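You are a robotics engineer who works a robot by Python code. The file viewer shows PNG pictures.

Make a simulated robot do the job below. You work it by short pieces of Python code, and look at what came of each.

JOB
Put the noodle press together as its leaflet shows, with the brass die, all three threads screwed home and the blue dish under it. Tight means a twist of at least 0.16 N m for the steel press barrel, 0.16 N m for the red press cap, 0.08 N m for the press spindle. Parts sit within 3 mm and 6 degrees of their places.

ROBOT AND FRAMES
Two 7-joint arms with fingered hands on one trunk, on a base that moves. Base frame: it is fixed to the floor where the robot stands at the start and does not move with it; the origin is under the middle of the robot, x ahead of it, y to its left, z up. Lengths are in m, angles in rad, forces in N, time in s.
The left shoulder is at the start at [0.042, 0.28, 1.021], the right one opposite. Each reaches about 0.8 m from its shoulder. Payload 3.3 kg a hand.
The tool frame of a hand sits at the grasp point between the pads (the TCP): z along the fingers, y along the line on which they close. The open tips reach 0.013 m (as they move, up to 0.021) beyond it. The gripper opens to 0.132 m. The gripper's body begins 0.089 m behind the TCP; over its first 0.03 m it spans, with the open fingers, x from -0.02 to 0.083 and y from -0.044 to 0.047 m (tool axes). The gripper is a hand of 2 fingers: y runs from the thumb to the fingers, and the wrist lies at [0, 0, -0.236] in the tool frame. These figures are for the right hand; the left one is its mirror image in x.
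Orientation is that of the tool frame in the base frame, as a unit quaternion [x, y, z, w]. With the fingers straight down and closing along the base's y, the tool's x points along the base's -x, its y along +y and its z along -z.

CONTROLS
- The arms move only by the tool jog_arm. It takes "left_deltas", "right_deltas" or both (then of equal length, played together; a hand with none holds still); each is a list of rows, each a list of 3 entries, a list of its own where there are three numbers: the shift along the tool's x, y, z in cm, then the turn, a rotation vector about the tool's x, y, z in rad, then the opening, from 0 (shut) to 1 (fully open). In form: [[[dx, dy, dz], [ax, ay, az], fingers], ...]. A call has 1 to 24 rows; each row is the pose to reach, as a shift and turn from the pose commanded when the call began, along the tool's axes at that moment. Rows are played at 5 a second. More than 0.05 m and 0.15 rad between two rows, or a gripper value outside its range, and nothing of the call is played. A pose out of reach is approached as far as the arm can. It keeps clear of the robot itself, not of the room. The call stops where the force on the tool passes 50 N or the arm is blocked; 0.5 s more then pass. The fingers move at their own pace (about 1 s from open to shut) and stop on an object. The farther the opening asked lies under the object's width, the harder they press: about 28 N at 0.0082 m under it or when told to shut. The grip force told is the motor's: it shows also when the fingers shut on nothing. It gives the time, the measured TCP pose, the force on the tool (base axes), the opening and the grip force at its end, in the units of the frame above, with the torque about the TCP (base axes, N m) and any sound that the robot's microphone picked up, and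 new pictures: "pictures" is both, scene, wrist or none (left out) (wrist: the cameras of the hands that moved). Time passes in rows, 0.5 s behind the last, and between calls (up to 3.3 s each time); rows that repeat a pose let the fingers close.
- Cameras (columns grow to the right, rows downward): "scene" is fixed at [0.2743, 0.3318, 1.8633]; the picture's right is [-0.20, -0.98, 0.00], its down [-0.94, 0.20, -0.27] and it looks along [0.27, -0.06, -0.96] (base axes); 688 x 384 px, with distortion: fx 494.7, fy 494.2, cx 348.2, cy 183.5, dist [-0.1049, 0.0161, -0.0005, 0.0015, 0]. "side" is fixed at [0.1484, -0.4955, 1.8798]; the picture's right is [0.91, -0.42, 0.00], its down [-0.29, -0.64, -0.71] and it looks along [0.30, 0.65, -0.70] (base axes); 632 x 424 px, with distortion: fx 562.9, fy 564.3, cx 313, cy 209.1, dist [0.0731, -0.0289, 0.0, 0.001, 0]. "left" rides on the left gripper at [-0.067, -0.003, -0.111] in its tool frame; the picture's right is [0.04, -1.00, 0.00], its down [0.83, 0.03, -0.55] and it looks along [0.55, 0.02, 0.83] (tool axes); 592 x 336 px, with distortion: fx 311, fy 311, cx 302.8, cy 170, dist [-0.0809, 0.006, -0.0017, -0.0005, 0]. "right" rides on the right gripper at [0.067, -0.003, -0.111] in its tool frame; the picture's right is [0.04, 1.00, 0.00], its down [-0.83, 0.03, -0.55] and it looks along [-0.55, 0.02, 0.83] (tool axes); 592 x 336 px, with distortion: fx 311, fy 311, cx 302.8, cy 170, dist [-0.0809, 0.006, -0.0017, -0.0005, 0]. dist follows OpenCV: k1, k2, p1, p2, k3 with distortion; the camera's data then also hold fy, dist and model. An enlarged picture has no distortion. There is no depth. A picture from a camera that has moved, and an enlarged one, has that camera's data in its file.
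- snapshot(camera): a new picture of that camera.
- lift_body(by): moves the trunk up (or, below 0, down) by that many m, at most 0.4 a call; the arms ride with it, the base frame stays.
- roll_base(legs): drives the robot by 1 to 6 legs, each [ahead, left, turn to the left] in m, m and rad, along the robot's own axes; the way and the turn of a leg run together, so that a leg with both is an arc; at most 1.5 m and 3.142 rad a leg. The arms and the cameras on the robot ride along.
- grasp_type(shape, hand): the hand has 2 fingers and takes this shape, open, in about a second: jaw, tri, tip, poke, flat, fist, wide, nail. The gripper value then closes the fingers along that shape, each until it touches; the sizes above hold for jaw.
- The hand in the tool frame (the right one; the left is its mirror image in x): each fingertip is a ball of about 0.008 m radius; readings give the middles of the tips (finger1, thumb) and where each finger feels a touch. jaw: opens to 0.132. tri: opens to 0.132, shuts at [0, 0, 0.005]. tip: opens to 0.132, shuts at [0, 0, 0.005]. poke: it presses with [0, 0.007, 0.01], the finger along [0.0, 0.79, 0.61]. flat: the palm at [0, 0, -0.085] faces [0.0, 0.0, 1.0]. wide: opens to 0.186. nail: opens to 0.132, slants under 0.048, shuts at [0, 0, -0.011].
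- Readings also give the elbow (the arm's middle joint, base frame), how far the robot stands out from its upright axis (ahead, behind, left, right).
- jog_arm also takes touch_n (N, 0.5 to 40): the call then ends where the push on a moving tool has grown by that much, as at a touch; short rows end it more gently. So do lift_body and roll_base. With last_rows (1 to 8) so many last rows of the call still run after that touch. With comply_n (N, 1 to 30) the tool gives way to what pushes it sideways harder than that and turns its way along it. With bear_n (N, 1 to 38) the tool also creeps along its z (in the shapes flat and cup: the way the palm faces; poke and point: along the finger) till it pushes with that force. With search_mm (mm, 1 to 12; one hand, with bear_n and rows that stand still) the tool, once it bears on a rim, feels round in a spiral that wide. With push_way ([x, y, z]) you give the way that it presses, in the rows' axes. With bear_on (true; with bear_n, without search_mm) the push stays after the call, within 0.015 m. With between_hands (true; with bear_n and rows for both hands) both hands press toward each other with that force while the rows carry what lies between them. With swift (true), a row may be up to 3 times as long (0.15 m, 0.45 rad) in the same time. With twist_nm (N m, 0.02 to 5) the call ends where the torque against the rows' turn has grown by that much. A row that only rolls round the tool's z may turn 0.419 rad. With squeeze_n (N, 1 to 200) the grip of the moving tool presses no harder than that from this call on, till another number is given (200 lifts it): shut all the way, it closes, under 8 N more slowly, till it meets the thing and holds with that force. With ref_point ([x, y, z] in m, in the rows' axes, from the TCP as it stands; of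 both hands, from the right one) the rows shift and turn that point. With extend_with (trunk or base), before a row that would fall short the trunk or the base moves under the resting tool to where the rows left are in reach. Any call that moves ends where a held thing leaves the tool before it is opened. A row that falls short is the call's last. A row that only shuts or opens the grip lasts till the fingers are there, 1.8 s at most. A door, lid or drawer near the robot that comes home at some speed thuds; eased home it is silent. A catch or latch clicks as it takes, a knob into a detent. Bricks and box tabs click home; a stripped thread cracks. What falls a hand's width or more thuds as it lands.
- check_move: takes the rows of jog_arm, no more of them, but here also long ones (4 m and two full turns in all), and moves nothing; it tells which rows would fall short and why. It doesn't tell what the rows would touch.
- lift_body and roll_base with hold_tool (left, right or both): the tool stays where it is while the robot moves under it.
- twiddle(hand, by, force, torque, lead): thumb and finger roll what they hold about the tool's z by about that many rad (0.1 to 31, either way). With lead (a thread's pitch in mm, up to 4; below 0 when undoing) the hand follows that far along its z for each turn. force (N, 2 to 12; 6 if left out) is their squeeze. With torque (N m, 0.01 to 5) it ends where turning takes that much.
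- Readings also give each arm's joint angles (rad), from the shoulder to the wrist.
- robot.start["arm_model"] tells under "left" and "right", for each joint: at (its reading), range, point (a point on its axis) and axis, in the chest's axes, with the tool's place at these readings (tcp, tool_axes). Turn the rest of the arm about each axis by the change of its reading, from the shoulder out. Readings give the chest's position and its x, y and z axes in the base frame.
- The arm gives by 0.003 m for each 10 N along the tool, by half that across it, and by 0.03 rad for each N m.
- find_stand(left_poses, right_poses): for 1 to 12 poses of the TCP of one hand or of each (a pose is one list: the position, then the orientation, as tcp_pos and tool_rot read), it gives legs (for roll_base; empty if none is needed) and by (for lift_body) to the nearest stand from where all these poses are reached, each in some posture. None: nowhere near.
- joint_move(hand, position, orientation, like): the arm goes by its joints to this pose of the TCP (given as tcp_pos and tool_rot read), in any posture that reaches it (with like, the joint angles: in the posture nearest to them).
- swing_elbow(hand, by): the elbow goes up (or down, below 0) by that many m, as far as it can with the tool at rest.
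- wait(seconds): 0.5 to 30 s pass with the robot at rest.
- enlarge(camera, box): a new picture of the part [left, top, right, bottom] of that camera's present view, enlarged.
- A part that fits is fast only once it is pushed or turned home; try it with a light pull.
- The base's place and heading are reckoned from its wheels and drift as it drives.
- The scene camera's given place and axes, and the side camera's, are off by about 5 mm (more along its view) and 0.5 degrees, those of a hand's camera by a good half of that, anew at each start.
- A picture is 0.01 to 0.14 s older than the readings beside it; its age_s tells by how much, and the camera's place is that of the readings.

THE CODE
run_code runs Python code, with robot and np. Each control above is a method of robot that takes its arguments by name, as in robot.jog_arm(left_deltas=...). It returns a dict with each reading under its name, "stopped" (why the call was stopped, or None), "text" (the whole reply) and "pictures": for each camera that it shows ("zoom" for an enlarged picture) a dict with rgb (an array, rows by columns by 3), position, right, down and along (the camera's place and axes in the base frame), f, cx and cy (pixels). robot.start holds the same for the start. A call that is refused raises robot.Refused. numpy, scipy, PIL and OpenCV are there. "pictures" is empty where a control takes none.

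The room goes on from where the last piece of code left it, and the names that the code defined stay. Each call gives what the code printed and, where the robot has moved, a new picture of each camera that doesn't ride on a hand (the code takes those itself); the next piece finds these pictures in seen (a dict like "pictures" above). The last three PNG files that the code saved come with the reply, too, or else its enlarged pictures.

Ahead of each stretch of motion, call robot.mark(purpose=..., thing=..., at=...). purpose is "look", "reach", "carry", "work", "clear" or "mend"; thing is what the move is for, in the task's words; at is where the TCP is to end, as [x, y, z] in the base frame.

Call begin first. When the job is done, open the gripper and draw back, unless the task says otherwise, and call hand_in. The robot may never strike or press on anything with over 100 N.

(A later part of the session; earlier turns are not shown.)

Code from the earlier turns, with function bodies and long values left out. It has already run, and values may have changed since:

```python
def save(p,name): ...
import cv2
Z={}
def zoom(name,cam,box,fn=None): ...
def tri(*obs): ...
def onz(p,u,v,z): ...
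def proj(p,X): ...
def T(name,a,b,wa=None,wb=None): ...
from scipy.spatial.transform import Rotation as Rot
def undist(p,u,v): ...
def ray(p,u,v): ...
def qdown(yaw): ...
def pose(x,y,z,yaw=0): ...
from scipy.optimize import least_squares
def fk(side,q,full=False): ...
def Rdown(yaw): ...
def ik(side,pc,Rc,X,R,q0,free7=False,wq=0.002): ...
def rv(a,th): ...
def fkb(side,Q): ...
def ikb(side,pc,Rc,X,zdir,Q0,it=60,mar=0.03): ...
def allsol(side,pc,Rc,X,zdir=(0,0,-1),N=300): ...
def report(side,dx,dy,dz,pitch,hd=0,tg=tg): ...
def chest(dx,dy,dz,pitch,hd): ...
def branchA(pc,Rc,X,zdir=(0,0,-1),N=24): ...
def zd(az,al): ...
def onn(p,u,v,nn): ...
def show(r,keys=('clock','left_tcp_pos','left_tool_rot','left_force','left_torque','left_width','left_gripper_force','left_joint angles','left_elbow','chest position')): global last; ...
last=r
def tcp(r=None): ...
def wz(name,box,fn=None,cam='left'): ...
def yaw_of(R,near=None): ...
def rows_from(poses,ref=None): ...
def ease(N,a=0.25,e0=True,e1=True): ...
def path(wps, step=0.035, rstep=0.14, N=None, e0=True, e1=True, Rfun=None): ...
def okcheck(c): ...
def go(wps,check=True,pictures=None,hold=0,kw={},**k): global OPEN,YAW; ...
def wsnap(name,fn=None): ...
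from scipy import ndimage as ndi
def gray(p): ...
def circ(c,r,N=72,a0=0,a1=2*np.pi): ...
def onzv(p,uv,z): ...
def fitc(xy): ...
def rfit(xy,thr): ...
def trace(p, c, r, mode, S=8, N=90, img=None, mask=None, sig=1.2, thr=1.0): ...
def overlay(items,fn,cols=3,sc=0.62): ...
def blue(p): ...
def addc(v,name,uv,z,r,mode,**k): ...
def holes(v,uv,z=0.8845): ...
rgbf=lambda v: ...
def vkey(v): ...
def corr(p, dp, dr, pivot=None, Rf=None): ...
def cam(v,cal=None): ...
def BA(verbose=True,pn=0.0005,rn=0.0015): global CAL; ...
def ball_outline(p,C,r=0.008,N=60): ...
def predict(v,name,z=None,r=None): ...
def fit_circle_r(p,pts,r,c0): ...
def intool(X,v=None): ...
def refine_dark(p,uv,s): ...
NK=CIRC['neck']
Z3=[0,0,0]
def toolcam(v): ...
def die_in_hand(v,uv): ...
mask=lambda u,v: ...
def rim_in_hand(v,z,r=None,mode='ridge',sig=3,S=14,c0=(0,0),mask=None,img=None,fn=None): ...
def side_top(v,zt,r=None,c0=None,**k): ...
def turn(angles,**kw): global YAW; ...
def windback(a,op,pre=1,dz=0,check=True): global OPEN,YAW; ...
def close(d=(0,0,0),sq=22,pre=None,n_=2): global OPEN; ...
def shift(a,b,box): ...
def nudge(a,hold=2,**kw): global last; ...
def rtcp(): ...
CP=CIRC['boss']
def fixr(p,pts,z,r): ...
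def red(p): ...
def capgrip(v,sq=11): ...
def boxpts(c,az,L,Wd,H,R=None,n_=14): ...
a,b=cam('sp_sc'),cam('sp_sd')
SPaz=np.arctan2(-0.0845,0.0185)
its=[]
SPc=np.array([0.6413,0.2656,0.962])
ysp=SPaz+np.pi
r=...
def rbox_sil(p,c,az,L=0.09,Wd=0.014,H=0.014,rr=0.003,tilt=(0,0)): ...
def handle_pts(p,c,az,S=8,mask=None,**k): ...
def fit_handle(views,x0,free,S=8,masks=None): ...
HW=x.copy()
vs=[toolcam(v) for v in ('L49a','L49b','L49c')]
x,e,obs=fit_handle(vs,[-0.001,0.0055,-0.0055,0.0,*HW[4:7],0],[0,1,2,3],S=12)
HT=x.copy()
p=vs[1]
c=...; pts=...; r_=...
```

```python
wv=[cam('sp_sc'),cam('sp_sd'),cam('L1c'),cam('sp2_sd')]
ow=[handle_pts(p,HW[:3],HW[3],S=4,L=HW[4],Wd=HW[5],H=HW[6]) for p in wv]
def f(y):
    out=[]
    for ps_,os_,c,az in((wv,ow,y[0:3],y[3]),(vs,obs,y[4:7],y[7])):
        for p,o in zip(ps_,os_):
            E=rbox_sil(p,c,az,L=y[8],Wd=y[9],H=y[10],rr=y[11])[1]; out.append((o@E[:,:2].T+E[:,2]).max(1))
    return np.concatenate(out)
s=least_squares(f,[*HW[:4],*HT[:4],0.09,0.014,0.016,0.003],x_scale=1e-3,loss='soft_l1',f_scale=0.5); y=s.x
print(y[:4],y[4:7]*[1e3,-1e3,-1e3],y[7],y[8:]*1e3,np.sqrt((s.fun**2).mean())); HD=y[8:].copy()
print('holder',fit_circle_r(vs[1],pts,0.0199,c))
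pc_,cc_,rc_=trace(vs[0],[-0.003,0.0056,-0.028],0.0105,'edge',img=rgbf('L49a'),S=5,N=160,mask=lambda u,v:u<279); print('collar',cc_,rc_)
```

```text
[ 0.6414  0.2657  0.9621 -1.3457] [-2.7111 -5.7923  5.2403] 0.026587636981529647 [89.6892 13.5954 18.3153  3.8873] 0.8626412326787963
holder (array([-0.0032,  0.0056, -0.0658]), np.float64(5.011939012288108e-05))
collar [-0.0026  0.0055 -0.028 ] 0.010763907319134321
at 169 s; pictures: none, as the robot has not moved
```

```python
d=[-0.28,-0.6,0.03]; a=[0,0,-0.026]
r=robot.jog_arm(left_deltas=[[[x*0.6 for x in d],a,0.25],[d,a,0.21],[d,a,0.19],[d,a,0.0],[d,a,0.0]],squeeze_n=20); show(r); OPEN=0; print(r.get('left_touch'),r['left_fingertips'],r.get('left_mean force'))
def handle_in_hand(nm,x0=(0,0,-0.005,0),free=[0,1,2,3],S=10,fn=None):
    wz(nm+'a',[200,5,420,235]); wz(nm+'b',[235,5,385,125]); wz(nm+'c',[235,110,385,235])
    vs=[toolcam(nm+k) for k in 'abc']; x=np.array([*x0,0.0])
    kw=lambda x:dict(L=HD[0],Wd=HD[1],H=HD[2],rr=HD[3],tilt=(0,x[4]))
    def mk(p): return lambda u,v: not(-0.016<onz(p,u,v,-0.003)[0]<0.03)
    for it in range(3):
        obs=[handle_pts(p,x[:3],x[3],S=S if it==0 else 4,mask=mk(p),**kw(x)) for p in vs]
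        def f(y):
            z=x.copy(); z[free]=y
            return np.concatenate([(o@(E:=rbox_sil(p,z[:3],z[3],**kw(z))[1])[:,:2].T+E[:,2]).max(1) for p,o in zip(vs,obs) if len(o)])
        s=least_squares(f,x[free],x_scale=1e-3,loss='soft_l1',f_scale=0.5); x[free]=s.x
    if fn: overlay(list(zip(vs,[[o] for o in obs])),fn,cols=3,sc=0.8)
    print(nm,'handle mm',x[:3]*[1e3,-1e3,-1e3],'roll about tool z %.3f'%-x[3],'tilt %.3f'%x[4],'rms %.2f'%np.sqrt((s.fun**2).mean())); return x
h50=handle_in_hand('L50',fn='a.png')
```

```text
stopped: None
clock 171.4 | tcp_pos [0.6421, 0.2664, 0.9675] | tool_rot [0.781, -0.625, 0.002, 0.001] | force [-0.4, -0.4, -0.3] | torque [0.02, 0.02, 0.0] | width 0.0088 | gripper_force 20.1 | joint angles [1.796, 0.51, 2.248, 1.351, 0.827, 0.34, 0.257] | elbow [0.5325, 0.121, 1.3915] | chest position [0.1301, -0.1846, 1.3526]
[[0.0005, 0.0079, 0.0039], [0.0003, -0.0057, 0.0039]] [[0.0002, 0.013, 0.0055], [-0.0003, -0.0106, 0.0041]] [0.08, 0.2, 0.05]
L50 handle mm [0.6104 1.8359 4.4226] roll about tool z 0.002 tilt 0.000 rms 0.67
at 171 s; pictures: scene, side, a.png
```

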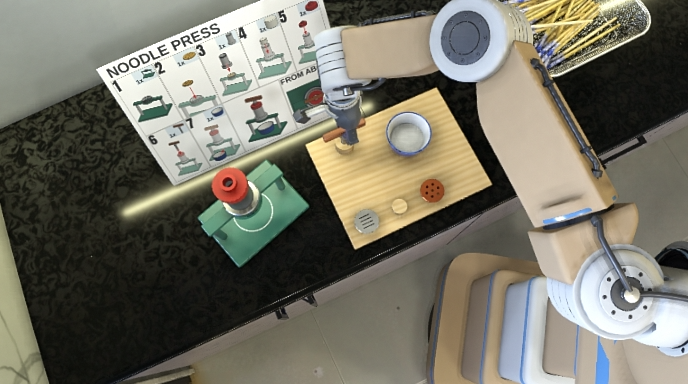

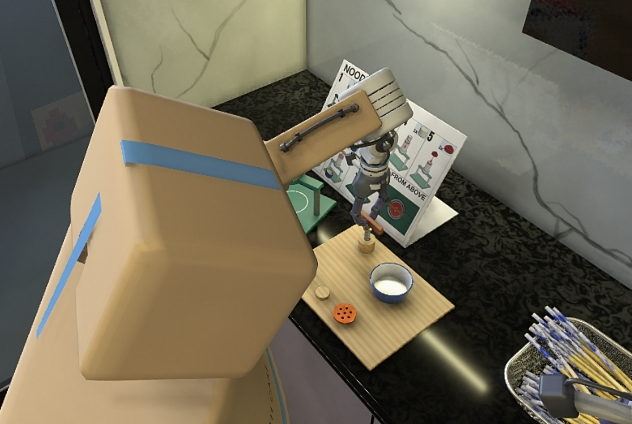

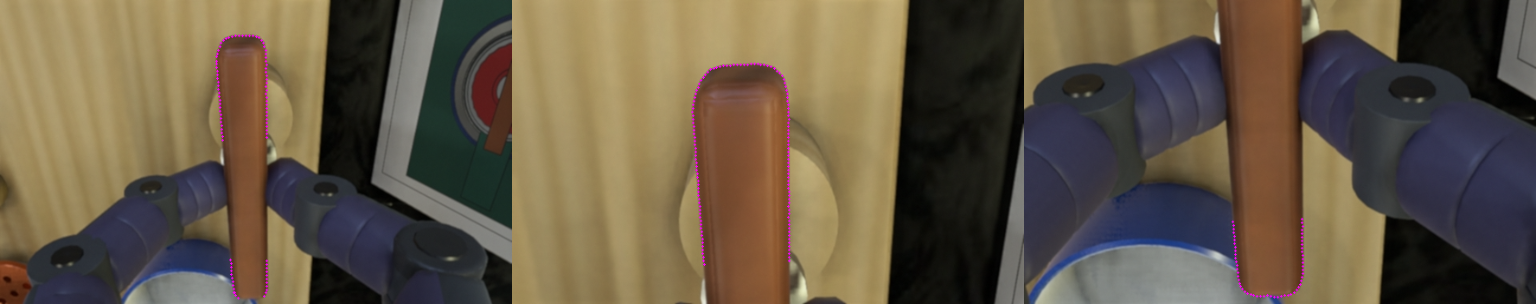

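```python
p0=tcp()[0]; YAW=yaw_of(tcp()[1],1.79)
wA=[(p0[0],p0[1],0.99,YAW,0),(p0[0]-0.001,p0[1]+0.001,1.02,YAW+0.05,0),(0.60,0.35,1.16,3.1,0),(0.555,0.45,1.208,4.1,0),(NK[0],NK[1],1.205,4.55,0)]
ps,B=path(wA,step=0.034,rstep=0.15); print(len(ps)); 
print(robot.check_move(left_deltas=rows_from(ps[:24]))['text'])
```

```text
29
every row is in reach
left fingertips at the last pose, as now bent (base frame): [[0.561, 0.453, 1.203], [0.54, 0.464, 1.204]]
at 171 s; pictures: scene, side
```

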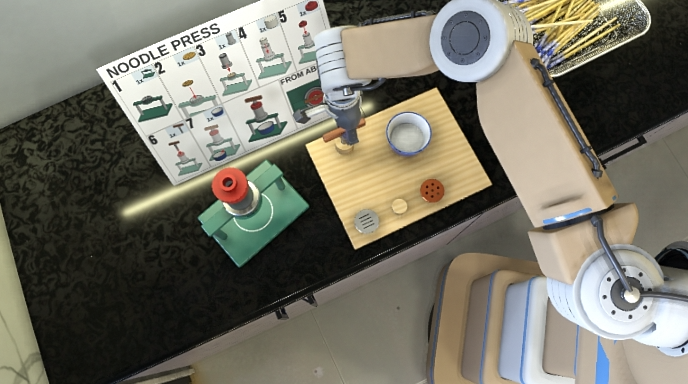

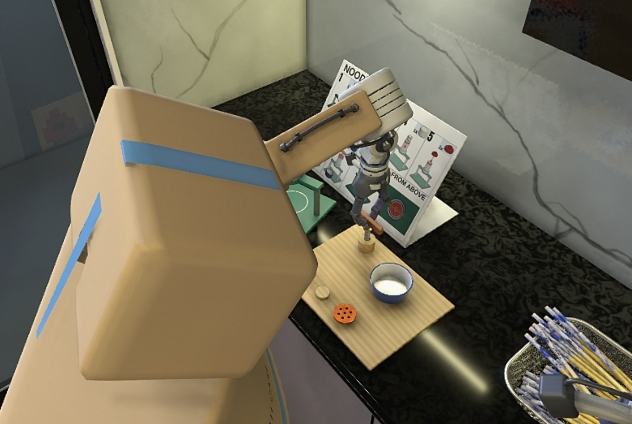

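```python
robot.mark(purpose='carry',thing='press spindle',at=[float(NK[0]),float(NK[1]),1.17])
r=robot.jog_arm(left_deltas=[[[0,0,-z],Z3,0.0] for z in (0.5,1.5,3.0,4.8,6.5)]); show(r); print(r.get('left_touch'),r['left_fingertips'])
zoom('s51_sd','side',[335,175,405,250],'a.png'); zoom('s51_sc','scene',[310,95,380,160],'b.png')
h51=handle_in_hand('L51',x0=h50[:4])
```

```text
stopped: None
clock 173.0 | tcp_pos [0.6414, 0.2663, 1.0323] | tool_rot [0.781, -0.625, 0.002, 0.001] | force [-0.6, -1.0, -0.6] | torque [0.04, -0.02, -0.01] | width 0.0088 | gripper_force 20.2 | joint angles [1.983, 0.457, 2.124, 1.45, 0.867, 0.44, 0.218] | elbow [0.5255, 0.1174, 1.4408] | chest position [0.1311, -0.1823, 1.3528]
[[0.0002, 0.0078, 0.0052], [-0.0006, -0.0057, 0.0038]] [[0.0002, 0.013, 0.0055], [-0.0003, -0.0106, 0.0041]]
L51 handle mm [0.6343 1.798  4.6663] roll about tool z 0.000 tilt 0.000 rms 0.65
at 173 s; pictures: scene, side, a.png, b.png
```

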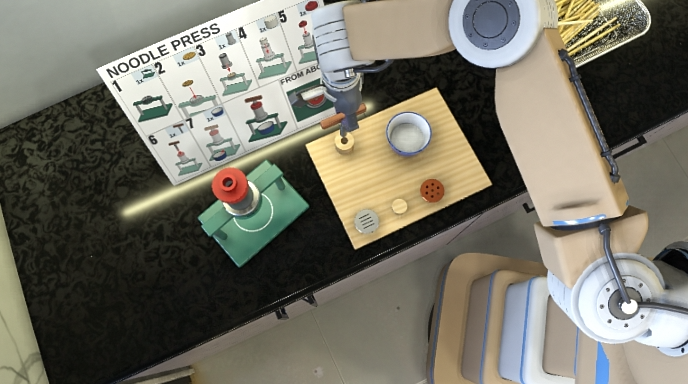

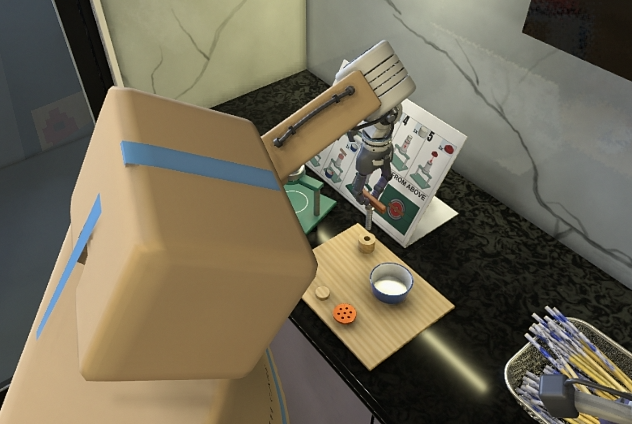

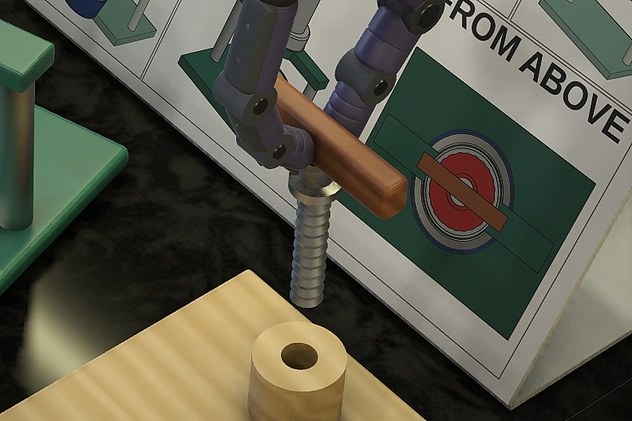

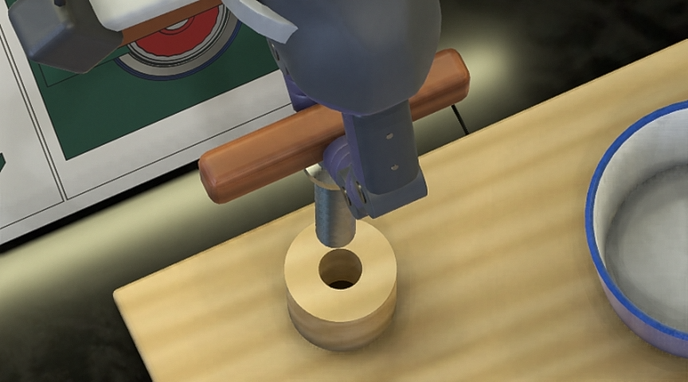

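```python
a,b=cam('s51_sc'),cam('s51_sd')
tip,e=tri((a,335.5,228.5),(b,306.5,295.5)); print('tip',tip,e)
print('holder',tri((a,340.5,269),(b,299.5,356.5)))
x,e2,ob=fit_handle([a,b],[0.6405,0.2657,1.027,-1.3457,*HD[:3],0],[0,1,2,3,7],masks=[lambda u,v:u<285 or u>445,lambda u,v:u>345]); print('handle',x,e2)
print('tip - handle',tip-x[:3],'in tool',tcp()[1].T@(tip-x[:3]))
TIP=tcp()[1].T@(tip-x[:3])+h51[:3]*[1,-1,-1]; print('TIP',TIP)
p0=tcp()[0]
wA=[(0.605,0.34,1.155,2.9,0),(0.555,0.45,1.208,4.1,0),(NK[0]-0.0015,NK[1]+0.001,1.203,4.6,0)]
ps,B=path(wA,step=0.034,rstep=0.15); print(len(ps)); 
print(robot.check_move(left_deltas=rows_from(ps[:24]))['text'])
```

```text
tip [0.6426 0.2665 0.9367] [np.float64(9.107859402117789e-05), np.float64(9.107859402124295e-05)]
holder (array([0.6414, 0.2655, 0.901 ]), [np.float64(2.77095681678201e-05), np.float64(2.7709568167998023e-05)])
handle [ 0.6416  0.2659  1.0252 -1.3825  0.0897  0.0136  0.0183 -0.0883] 1.372416849378669
tip - handle [ 0.001   0.0006 -0.0884] in tool [-0.0007 -0.0011  0.0884]
TIP [-0.0001  0.0007  0.0931]
24
every row is in reach
left fingertips at the last pose, as now bent (base frame): [[0.552, 0.479, 1.198], [0.528, 0.482, 1.199]]
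at 173 s; pictures: scene, side
```

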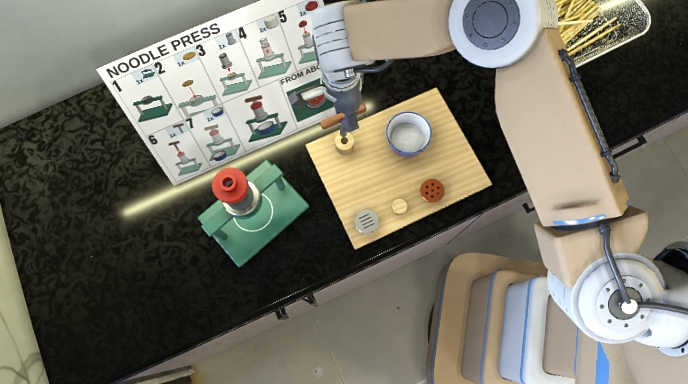

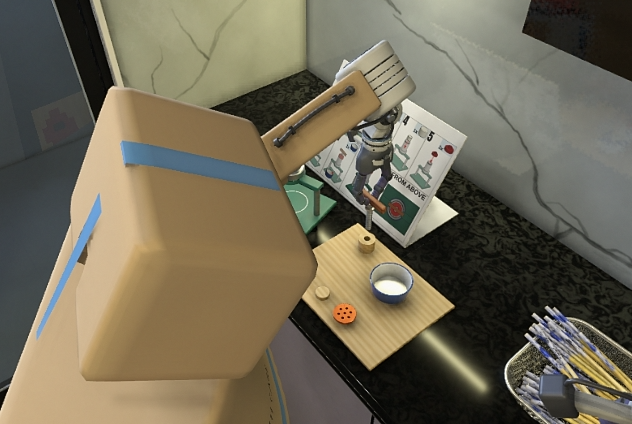

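```python
wA=[(0.605,0.34,1.155,2.9,0),(0.555,0.45,1.205,4.1,0),(NK[0],NK[1]+0.0005,1.197,4.6,0)]
r=go(wA,step=0.034,rstep=0.15); print(r.get('left_touch'),r['left_fingertips'])
zoom('s52_sd','side',[255,75,325,150],'a.png'); zoom('s52_sc','scene',[195,145,265,210],'b.png')
h52=handle_in_hand('L52',x0=h51[:4]); save(Z['L52b'],'c.png')
```

```text
stopped: None
clock 178.2 | tcp_pos [0.5407, 0.4806, 1.197] | tool_rot [0.745, 0.667, 0.002, -0.002] | force [-0.6, -0.4, 0.1] | torque [0.02, 0.03, 0.0] | width 0.0087 | gripper_force 19.8 | joint angles [2.876, 0.846, 1.876, 1.098, 0.086, 1.157, 2.131] | elbow [0.3876, 0.2661, 1.5165] | chest position [0.129, -0.1826, 1.3515]
rows 24 yaw 4.602 tilt [0.0003 0.0056]
[[0.0001, 0.008, 0.0047], [-0.0005, -0.0062, 0.005]] [[0.0002, 0.013, 0.0055], [-0.0003, -0.0106, 0.0041]]
L52 handle mm [-2.2241  1.4835 -4.7788] roll about tool z 0.001 tilt 0.000 rms 2.20
at 178 s; pictures: scene, side, a.png, b.png, c.png
```

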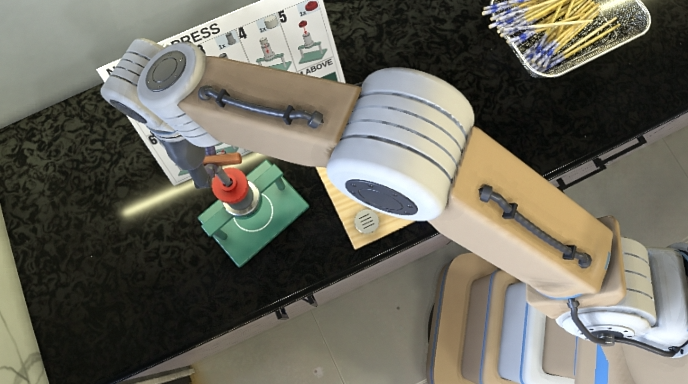

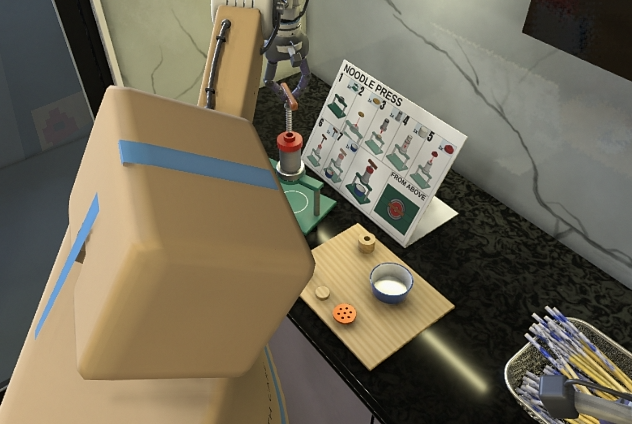

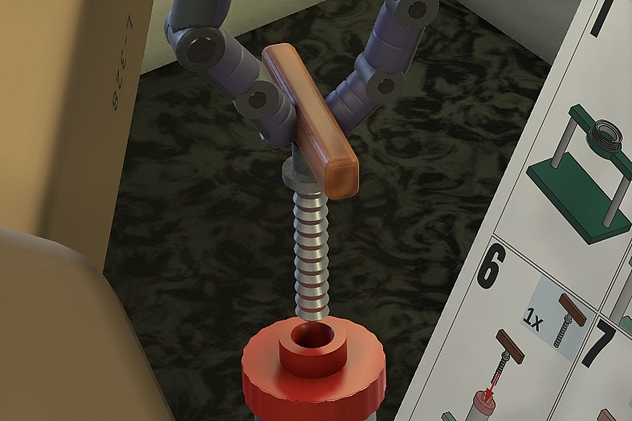

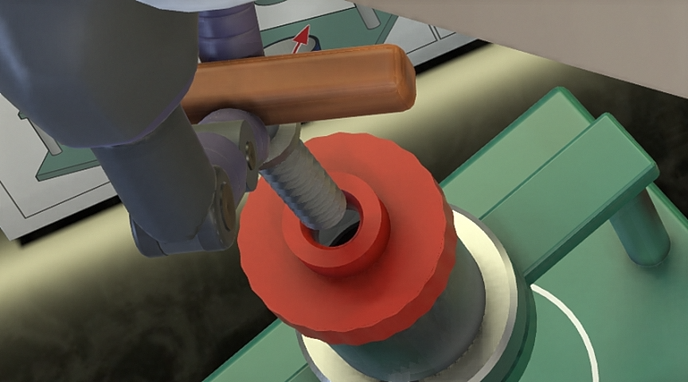

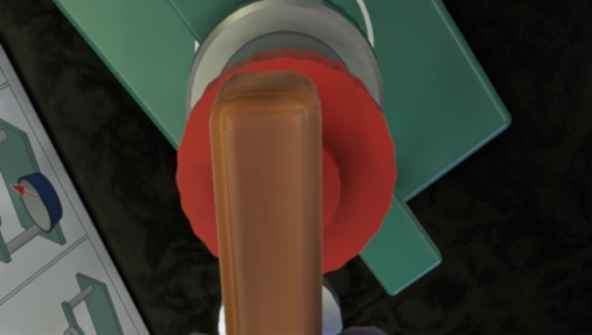

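```python
a,b=cam('s52_sc'),cam('s52_sd')
pa,ca,ra=trace(a,[NK[0],NK[1],1.0903],CP[3],'edge',img=rgbf('s52_sc'),S=6); pb,cb,rb=trace(b,[NK[0],NK[1],1.0903],CP[3],'edge',img=rgbf('s52_sd'),S=6); print(ca,ra,cb,rb)
tip,e=tri((a,324.5,208.5),(b,312,311.5)); print('tip',tip,e)
top,e=tri((a,265,140),(b,309,172)); print('collar',top,e)
its=[]
for v,p,(u,w) in(('s52_sc',a,(315,195)),('s52_sd',b,(312,300))):
    q=dict(p); q['rgb']=cv2.resize(p['rgb'][w-65:w+65,u-110:u+110],None,fx=3,fy=3,interpolation=cv2.INTER_CUBIC); q['f']=p['f']*3; q['cx']=(p['cx']-(u-110))*3+1; q['cy']=(p['cy']-(w-65))*3+1
    its.append((q,[proj(q,circ(tip+[0,0,dz],0.006,40)) for dz in (0,0.02,0.04)]))
overlay(its,'a.png',cols=2,sc=1.1)
```

```text
[0.5404 0.4805 1.0903] 0.01393127107931859 [0.5406 0.4809 1.0903] 0.01415284863107155
tip [0.5399 0.4794 1.1027] [np.float64(0.00038500028678182575), np.float64(0.0003850002867816434)]
collar [0.5389 0.478  1.1707] [np.float64(0.0016713800085848256), np.float64(0.0016713800085846663)]
at 178 s; pictures: a.png
```

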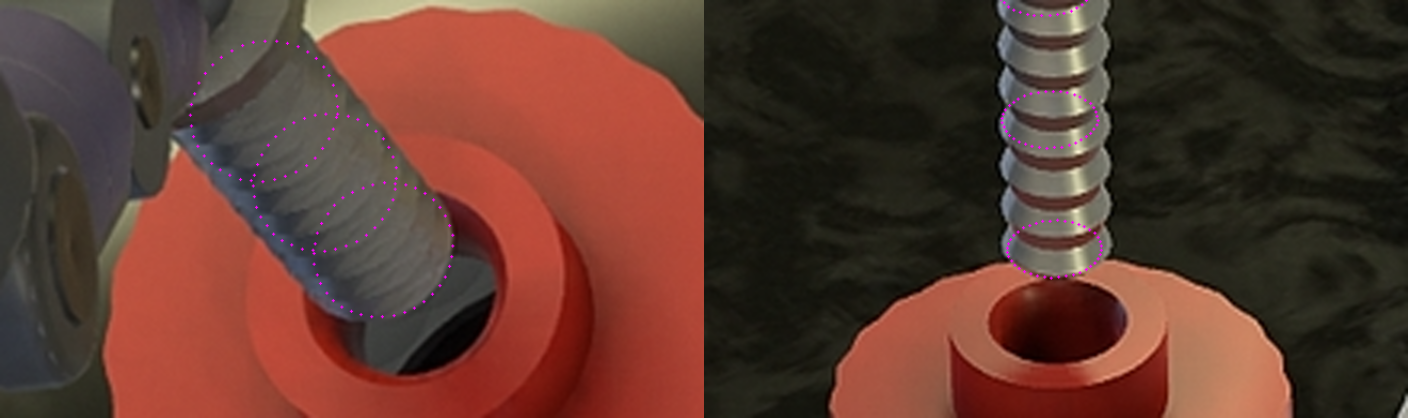

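```python
zs=np.cumsum([0.3,0.4,0.3]+[0.2]*21)
rows=[[[0.085*min(1,z/0.7),0.02*min(1,z/0.7),float(z)],Z3,0.0] for z in zs]
r=robot.jog_arm(left_deltas=rows,touch_n=2.5); show(r); print(r.get('left_touch'),r['left_fingertips'],tcp()[1][:2,2])
zoom('s53_sd','side',[255,75,325,150],'a.png'); zoom('s53_sc','scene',[195,145,265,210],'b.png'); wz('L53a',[200,5,420,235],'c.png')
```

```text
stopped: stopped in row 8 (left hand): the force on the tool changed by as much as was asked; the commanded pose now lies on the row's line, as far along as the tool got
clock 180.3 | tcp_pos [0.5395, 0.4808, 1.1809] | tool_rot [0.745, 0.667, 0.002, -0.002] | force [-1.8, -0.2, 0.4] | torque [0.0, 0.01, 0.0] | width 0.0085 | gripper_force 20.3 | joint angles [2.864, 0.869, 1.883, 1.115, 0.084, 1.117, 2.128] | elbow [0.3902, 0.2682, 1.5106] | chest position [0.1273, -0.1828, 1.3512]
[[-0.0003, 0.0079, 0.0056], [-0.0003, -0.0058, 0.0051]] [[0.0002, 0.013, 0.0055], [-0.0007, -0.0109, 0.0052]] [0.0003 0.0056]
at 180 s; pictures: scene, side, a.png, b.png, c.png
```

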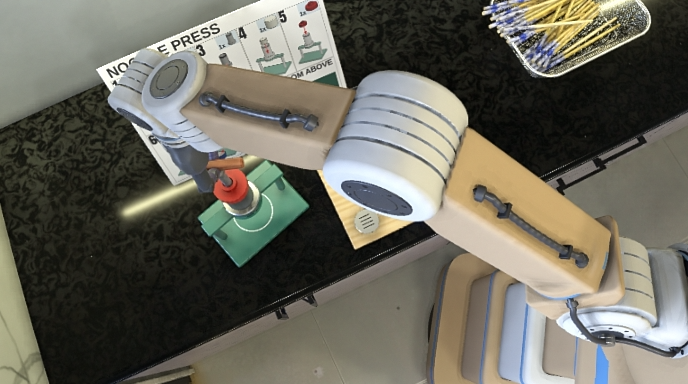

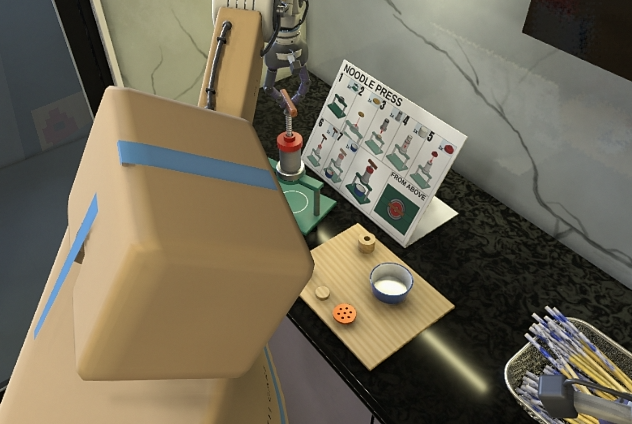

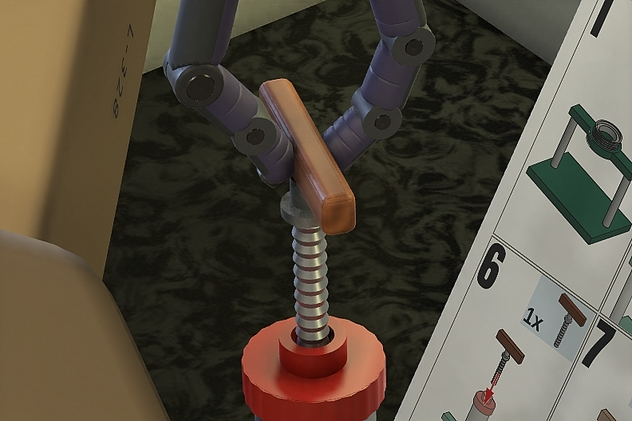

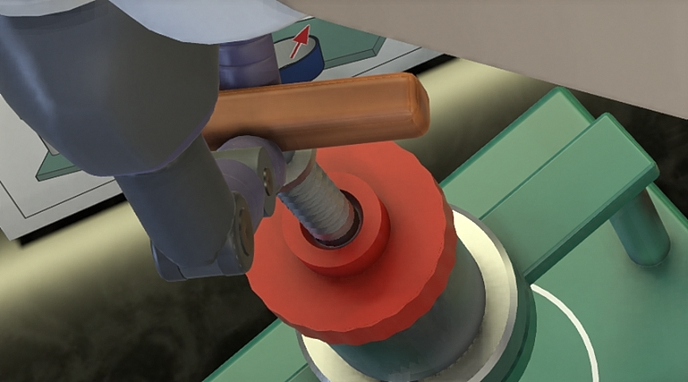

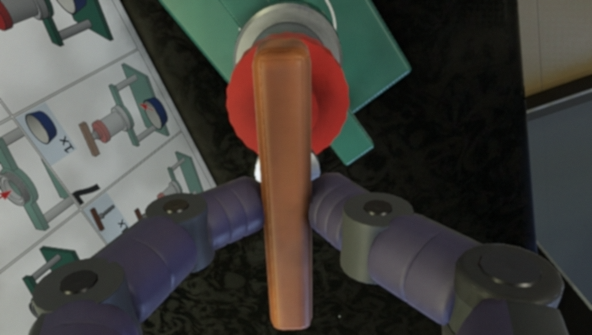

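```python
print([l for l in last['text'].split('\n') if 'allow' in l])
robot.mark(purpose='work',thing='press spindle',at=[float(NK[0]),float(NK[1]),1.123])
ang=np.cumsum([0.15,0.25]+[0.33]*17); print(ang[-1])
c=robot.check_move(left_deltas=[[Z3,[0,0,float(a)],0.0] for a in ang]); print(c['text'])
if not okcheck(c): raise RuntimeError
z0=tcp()[0][2]
try:
    r=turn(ang,bear_n=3,twist_nm=0.09,ref_point=[0.0003,0.001,0])
except robot.Refused as e: print('refused',e)
print('sank',z0-tcp()[0][2],last['left_fingertips'])
zoom('s54_sd','side',[255,75,325,150],'a.png'); wz('L54a',[200,5,420,235],'c.png')
```

```text
["left joints allow a turn about the tool's z of: [6.283, -1.92]"]
6.010000000000001
every row is in reach
left fingertips at the last pose, as now bent (base frame): [[0.553, 0.483, 1.176], [0.53, 0.479, 1.176]]
stopped: None
clock 184.6 | tcp_pos [0.5407, 0.4806, 1.1697] | tool_rot [0.648, 0.762, 0.001, -0.001] | force [-3.4, -2.5, 1.4] | torque [-0.04, 0.04, 0.02] | width 0.008 | gripper_force 20.4 | joint angles [2.754, 1.286, 1.737, 0.29, 1.463, 1.34, -2.653] | elbow [0.3829, 0.3248, 1.3999] | chest position [0.1274, -0.1828, 1.3517]
turned 6.01 yaw -1.41 mean force None touch [[0.0002, 0.0076, 0.0043], [-0.0005, -0.0075, 0.0051]]
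["left joints allow a turn about the tool's z of: [0.349, -6.283]", 'stops so far: 1']
sank 0.011200000000000099 [[0.0006, 0.0115, 0.005], [-0.0005, -0.0123, 0.0048]]
at 185 s; pictures: scene, side, a.png, c.png
```

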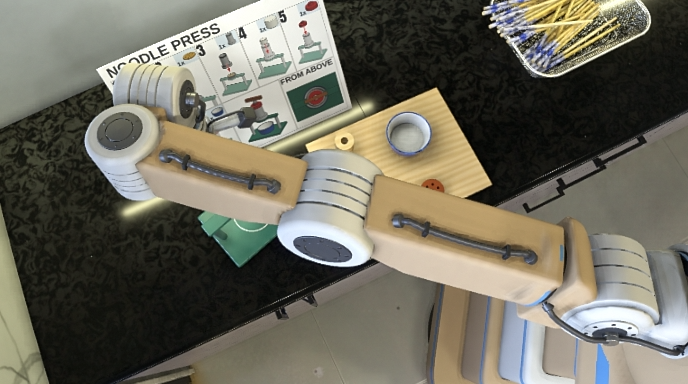

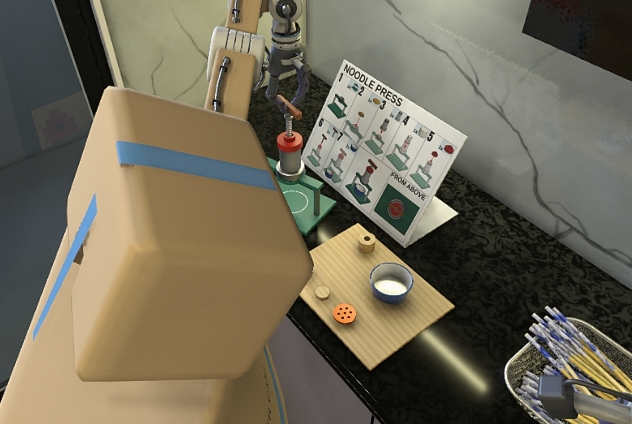

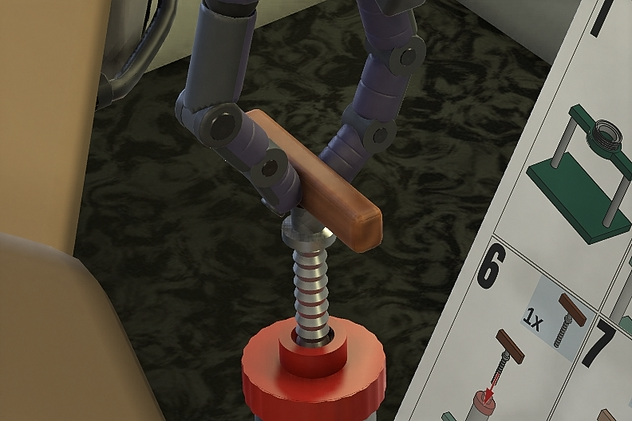

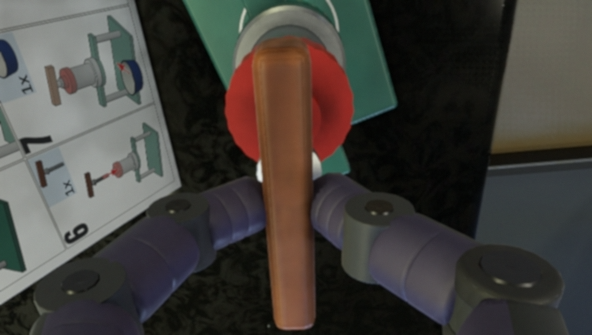

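```python
def wind_sp(a=2*np.pi,shift=(0,0,0)):
    global OPEN,YAW
    N=int(np.ceil(a/0.41)); sh=[float(x) for x in shift]
    rows=[[sh,Z3,0.82]]+[[sh,[0,0,-float(a*(i+1)/N)],0.82] for i in range(N)]+[[sh,[0,0,-float(a)],0.3]]
    c=robot.check_move(left_deltas=rows)
    if not okcheck(c): print(c['text']); raise RuntimeError('reach')
    r=robot.jog_arm(left_deltas=rows); show(r); OPEN=0.3; YAW=yaw_of(tcp()[1],YAW+a); print('yaw',YAW,tcp()[1][:2,2]); return r
r=wind_sp(shift=(0,0,-0.05))
wz('L55a',[200,5,420,235],'c.png'); zoom('s55_sd','side',[255,75,325,150],'a.png')
```

```text
stopped: None
clock 192.1 | tcp_pos [0.5392, 0.4812, 1.1707] | tool_rot [0.648, 0.762, 0.001, -0.001] | force [0.2, 0.5, 0.7] | torque [-0.02, 0.01, 0.02] | width 0.0402 | gripper_force 0.0 | joint angles [2.943, 0.941, 2.112, 1.063, -0.527, 1.08, 1.965] | elbow [0.387, 0.2795, 1.4966] | chest position [0.1288, -0.1826, 1.3506]
yaw 4.8737404614404625 [-0.0002  0.0028]
at 192 s; pictures: scene, side, c.png, a.png
```

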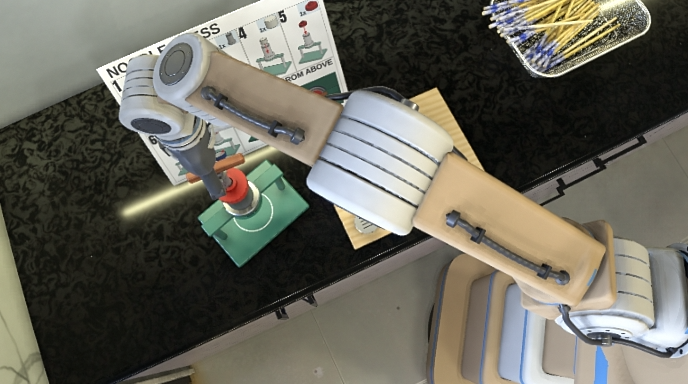

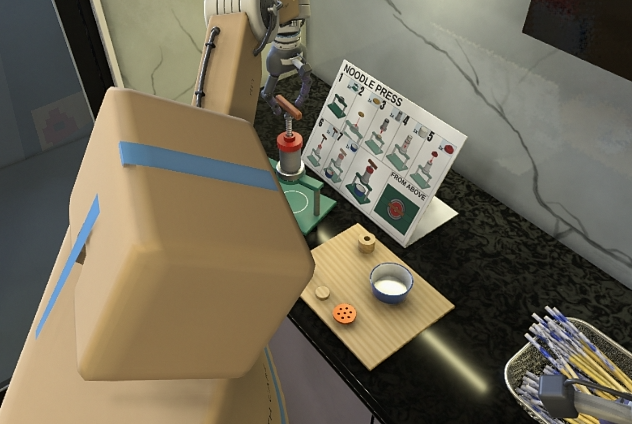

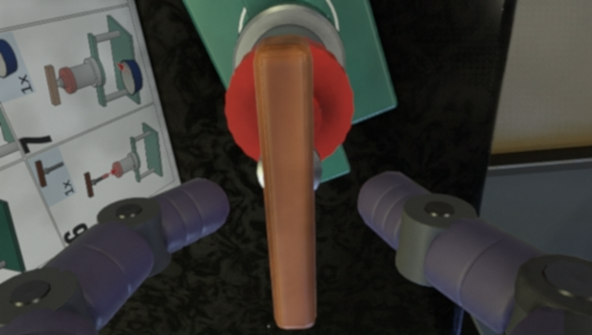

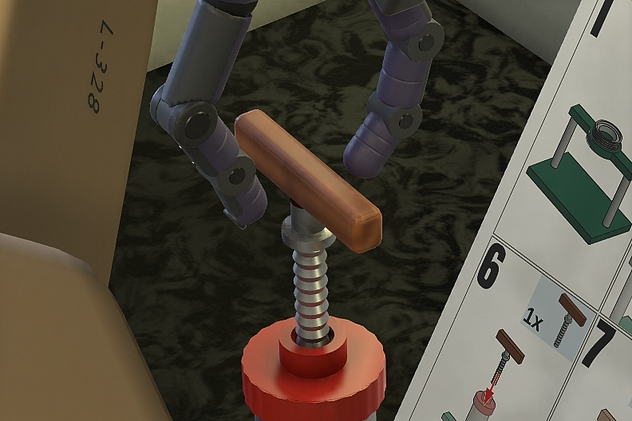

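```python
def sp_stroke(total=2*np.pi,step=0.36,twist=0.09,bear=2.5):
    global YAW
    N=int(np.ceil((total-0.55)/step)); ang=np.r_[0.15,0.4,0.4+(total-0.55)*(np.arange(N)+1)/N,total]
    rows=[[[0,0,float(1.1*a/2/np.pi)],[0,0,float(a)],0.0] for a in ang]
    c=robot.check_move(left_deltas=rows)
    if not okcheck(c): print(c['text']); raise RuntimeError('reach')
    z0=tcp()[0][2]; y0=YAW
    try: r=robot.jog_arm(left_deltas=rows,bear_n=bear,twist_nm=twist)
    except robot.Refused as e:
        print('refused',e); r=robot.jog_arm(left_deltas=[[Z3,w[1],0.0] for w in rows],bear_n=3,twist_nm=twist)
    show(r); YAW=yaw_of(tcp()[1],r['left_joint angles'][6]+1.95); print('turned %.2f sank %.4f'%(y0-YAW,z0-tcp()[0][2]),r.get('left_touch')); return r
r=close((0.02,0.07,0),sq=20,n_=2)
r=sp_stroke()
zoom('s56_sd','side',[255,75,325,150],'a.png'); wz('L56a',[200,5,420,235],'c.png')
```

```text
stopped: None
clock 194.2 | tcp_pos [0.5396, 0.4814, 1.1705] | tool_rot [0.648, 0.762, 0.001, -0.001] | force [-1.0, -1.3, -0.2] | torque [0.01, 0.02, -0.03] | width 0.0102 | gripper_force 20.1 | joint angles [2.937, 0.942, 2.115, 1.059, -0.525, 1.084, 1.965] | elbow [0.3871, 0.2785, 1.4962] | chest position [0.1286, -0.1826, 1.3506]
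touch [[0.0, 0.0064, 0.0035], [0.0001, -0.0067, 0.0033]] mean None
stopped: None
clock 198.5 | tcp_pos [0.5404, 0.4819, 1.1564] | tool_rot [0.65, 0.76, 0.001, -0.001] | force [-3.0, -0.7, 1.9] | torque [-0.03, 0.01, 0.05] | width 0.0097 | gripper_force 20.3 | joint angles [2.676, 1.274, 1.676, 0.316, 1.468, 1.203, -2.669] | elbow [0.3858, 0.3186, 1.4029] | chest position [0.1273, -0.1824, 1.3506]
turned 6.29 sank 0.0141 [[-0.0001, 0.0068, 0.0048], [0.0003, -0.0074, 0.0033]]
at 198 s; pictures: scene, side, a.png, c.png
```

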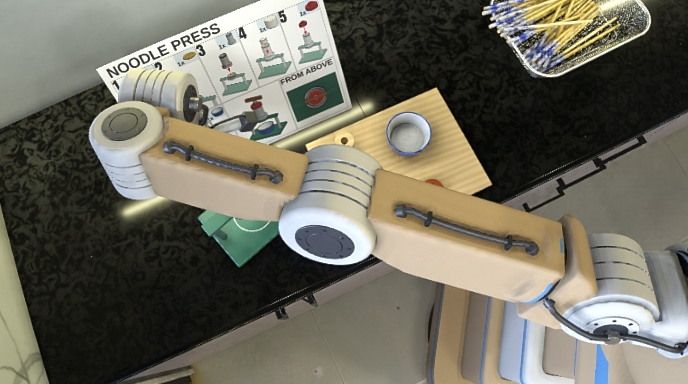

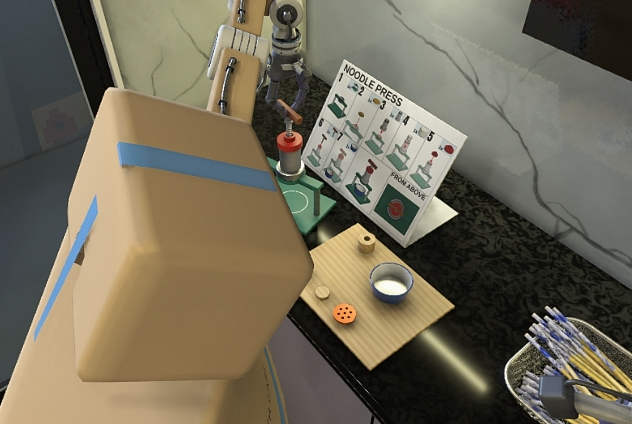

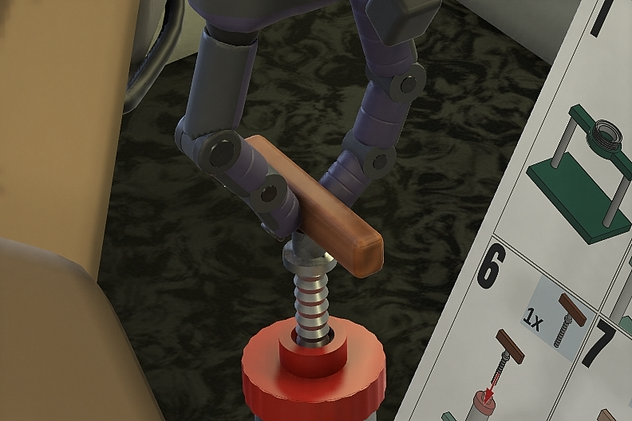

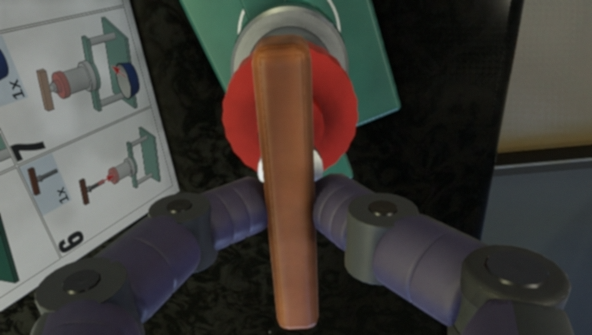

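```python
def sp_meas(nm):
    # near end of the handle in the hand picture, against the picture of a centred grip
    wz(nm,[200,5,420,235]); 
    def w(v): return ndi.gaussian_gradient_magnitude(rgbf(v)[:,:,0]-rgbf(v)[:,:,1],1.5)
    T_=w('L55a')[270:333,262:325].astype(np.float32); I=w(nm)[250:335,240:350].astype(np.float32)
    m=cv2.matchTemplate(I,T_,cv2.TM_CCOEFF_NORMED); j,i=np.unravel_index(m.argmax(),m.shape); print(nm,'far end shift px',i-22,j-20,'%.2f'%m.max()); return i-22,j-20
r=wind_sp(shift=(0,0,-0.15))
du,dv=sp_meas('L57a'); save(Z['L57a'],'c.png')
assert abs(du)<12 and abs(dv)<10
r=close((0,np.clip(0.07-du*0.02,-0.1,0.12),0),sq=20,n_=2)
r=sp_stroke()
zoom('s58_sd','side',[255,75,325,150],'a.png'); wz('L58a',[200,5,420,235],'b.png')
```

```text
stopped: None
clock 204.3 | tcp_pos [0.5402, 0.4817, 1.1567] | tool_rot [0.647, 0.763, 0.001, -0.002] | force [-0.9, 0.7, 0.2] | torque [0.02, 0.05, -0.01] | width 0.0396 | gripper_force 0.0 | joint angles [2.951, 0.977, 2.157, 1.059, -0.609, 1.033, 1.913] | elbow [0.3863, 0.2851, 1.491] | chest position [0.1286, -0.1837, 1.3531]
yaw 4.876555968692228 [-0.0018  0.0041]
L57a far end shift px 16 -1 0.70
Traceback (most recent call last):
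  File "code97", line 10, in <module>
    assert abs(du)<12 and abs(dv)<10
           ^^^^^^^^^^^^^^^^^^^^^^^^^
AssertionError
at 204 s; pictures: scene, side, c.png
```

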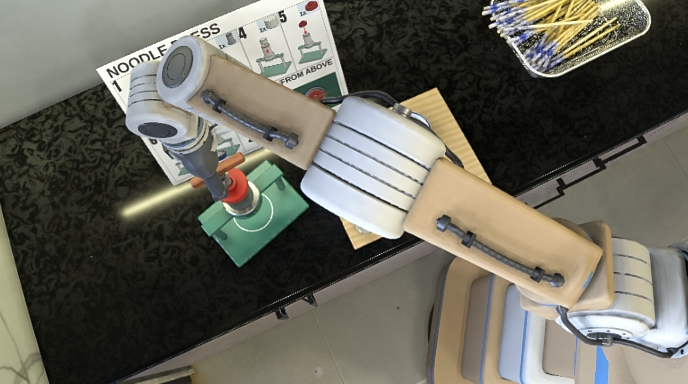

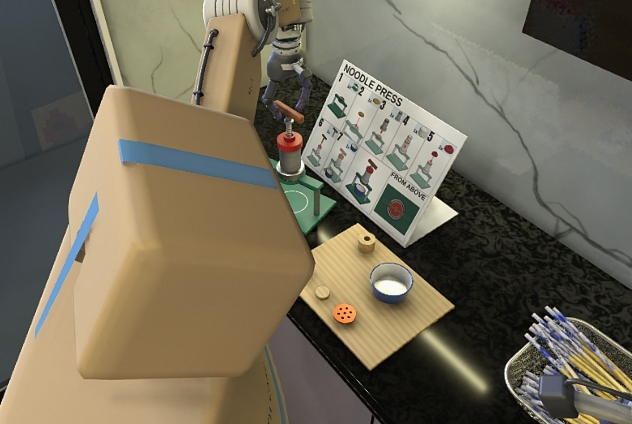

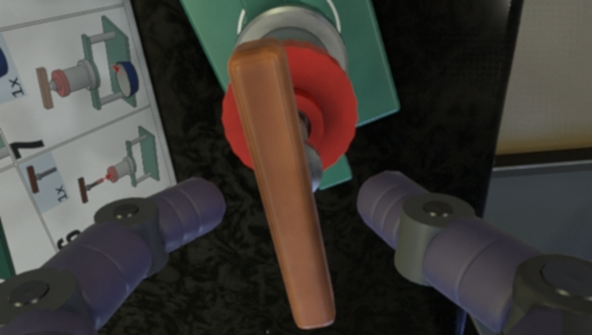

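```python
p=toolcam('L57a'); e1=onz(p,257,52,0.004); e2=onz(p,314,322,0.004); ang_=np.arctan2(*(e2-e1)[[1,0]]); print(e1,e2,ang_,(e1+e2)/2)
p=toolcam('L55a'); f1=onz(p,283,50,0.004); f2=onz(p,295,322,0.004); print(np.arctan2(*(f2-f1)[[1,0]]),(f1+f2)/2)
da=-(ang_-np.arctan2(*(f2-f1)[[1,0]])); dy=-((e1+e2)/2-(f1+f2)/2)[1]*100+0.07; print(da,dy)
d=[0,float(dy),0]; a=[0,0,float(da)]
r=robot.jog_arm(left_deltas=[[d,a,0.2],[d,a,0.0],[d,a,0.0]],squeeze_n=20); show(r); OPEN=0; YAW=yaw_of(tcp()[1],YAW); print(r.get('left_touch'))
r=sp_stroke(total=2*np.pi-da)
zoom('s58_sd','side',[255,75,325,150],'a.png'); wz('L58a',[200,5,420,235],'b.png')
```

```text
[-0.0438 -0.0065  0.004 ] [0.0407 0.0064 0.004 ] 0.15201304503299268 [-0.0016 -0.0001  0.004 ]
0.008319864234542423 [-0.0018 -0.0003  0.004 ]
-0.14369318079845025 0.049849025719593355
stopped: None
clock 206.1 | tcp_pos [0.5402, 0.4814, 1.1576] | tool_rot [0.591, 0.807, 0.003, 0.0] | force [-1.0, 0.1, -0.1] | torque [0.0, 0.03, 0.0] | width 0.0104 | gripper_force 19.8 | joint angles [2.958, 0.991, 2.182, 1.037, -0.663, 1.031, 2.014] | elbow [0.3862, 0.2893, 1.4917] | chest position [0.1284, -0.1836, 1.353]
[[-0.0004, 0.0058, 0.0051], [-0.0003, -0.0083, 0.0038]]
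stopped: None
clock 210.6 | tcp_pos [0.5419, 0.4804, 1.1449] | tool_rot [0.652, 0.759, 0.001, -0.002] | force [-2.5, -0.6, 1.0] | torque [0.0, 0.01, -0.01] | width 0.0103 | gripper_force 20.2 | joint angles [2.585, 1.279, 1.66, 0.325, 1.471, 1.096, -2.679] | elbow [0.3851, 0.3194, 1.3998] | chest position [0.1275, -0.1824, 1.3526]
turned 6.44 sank 0.0127 [[-0.0003, 0.0077, 0.0044], [0.0002, -0.007, 0.0036]]
at 211 s; pictures: scene, side, a.png, b.png
```

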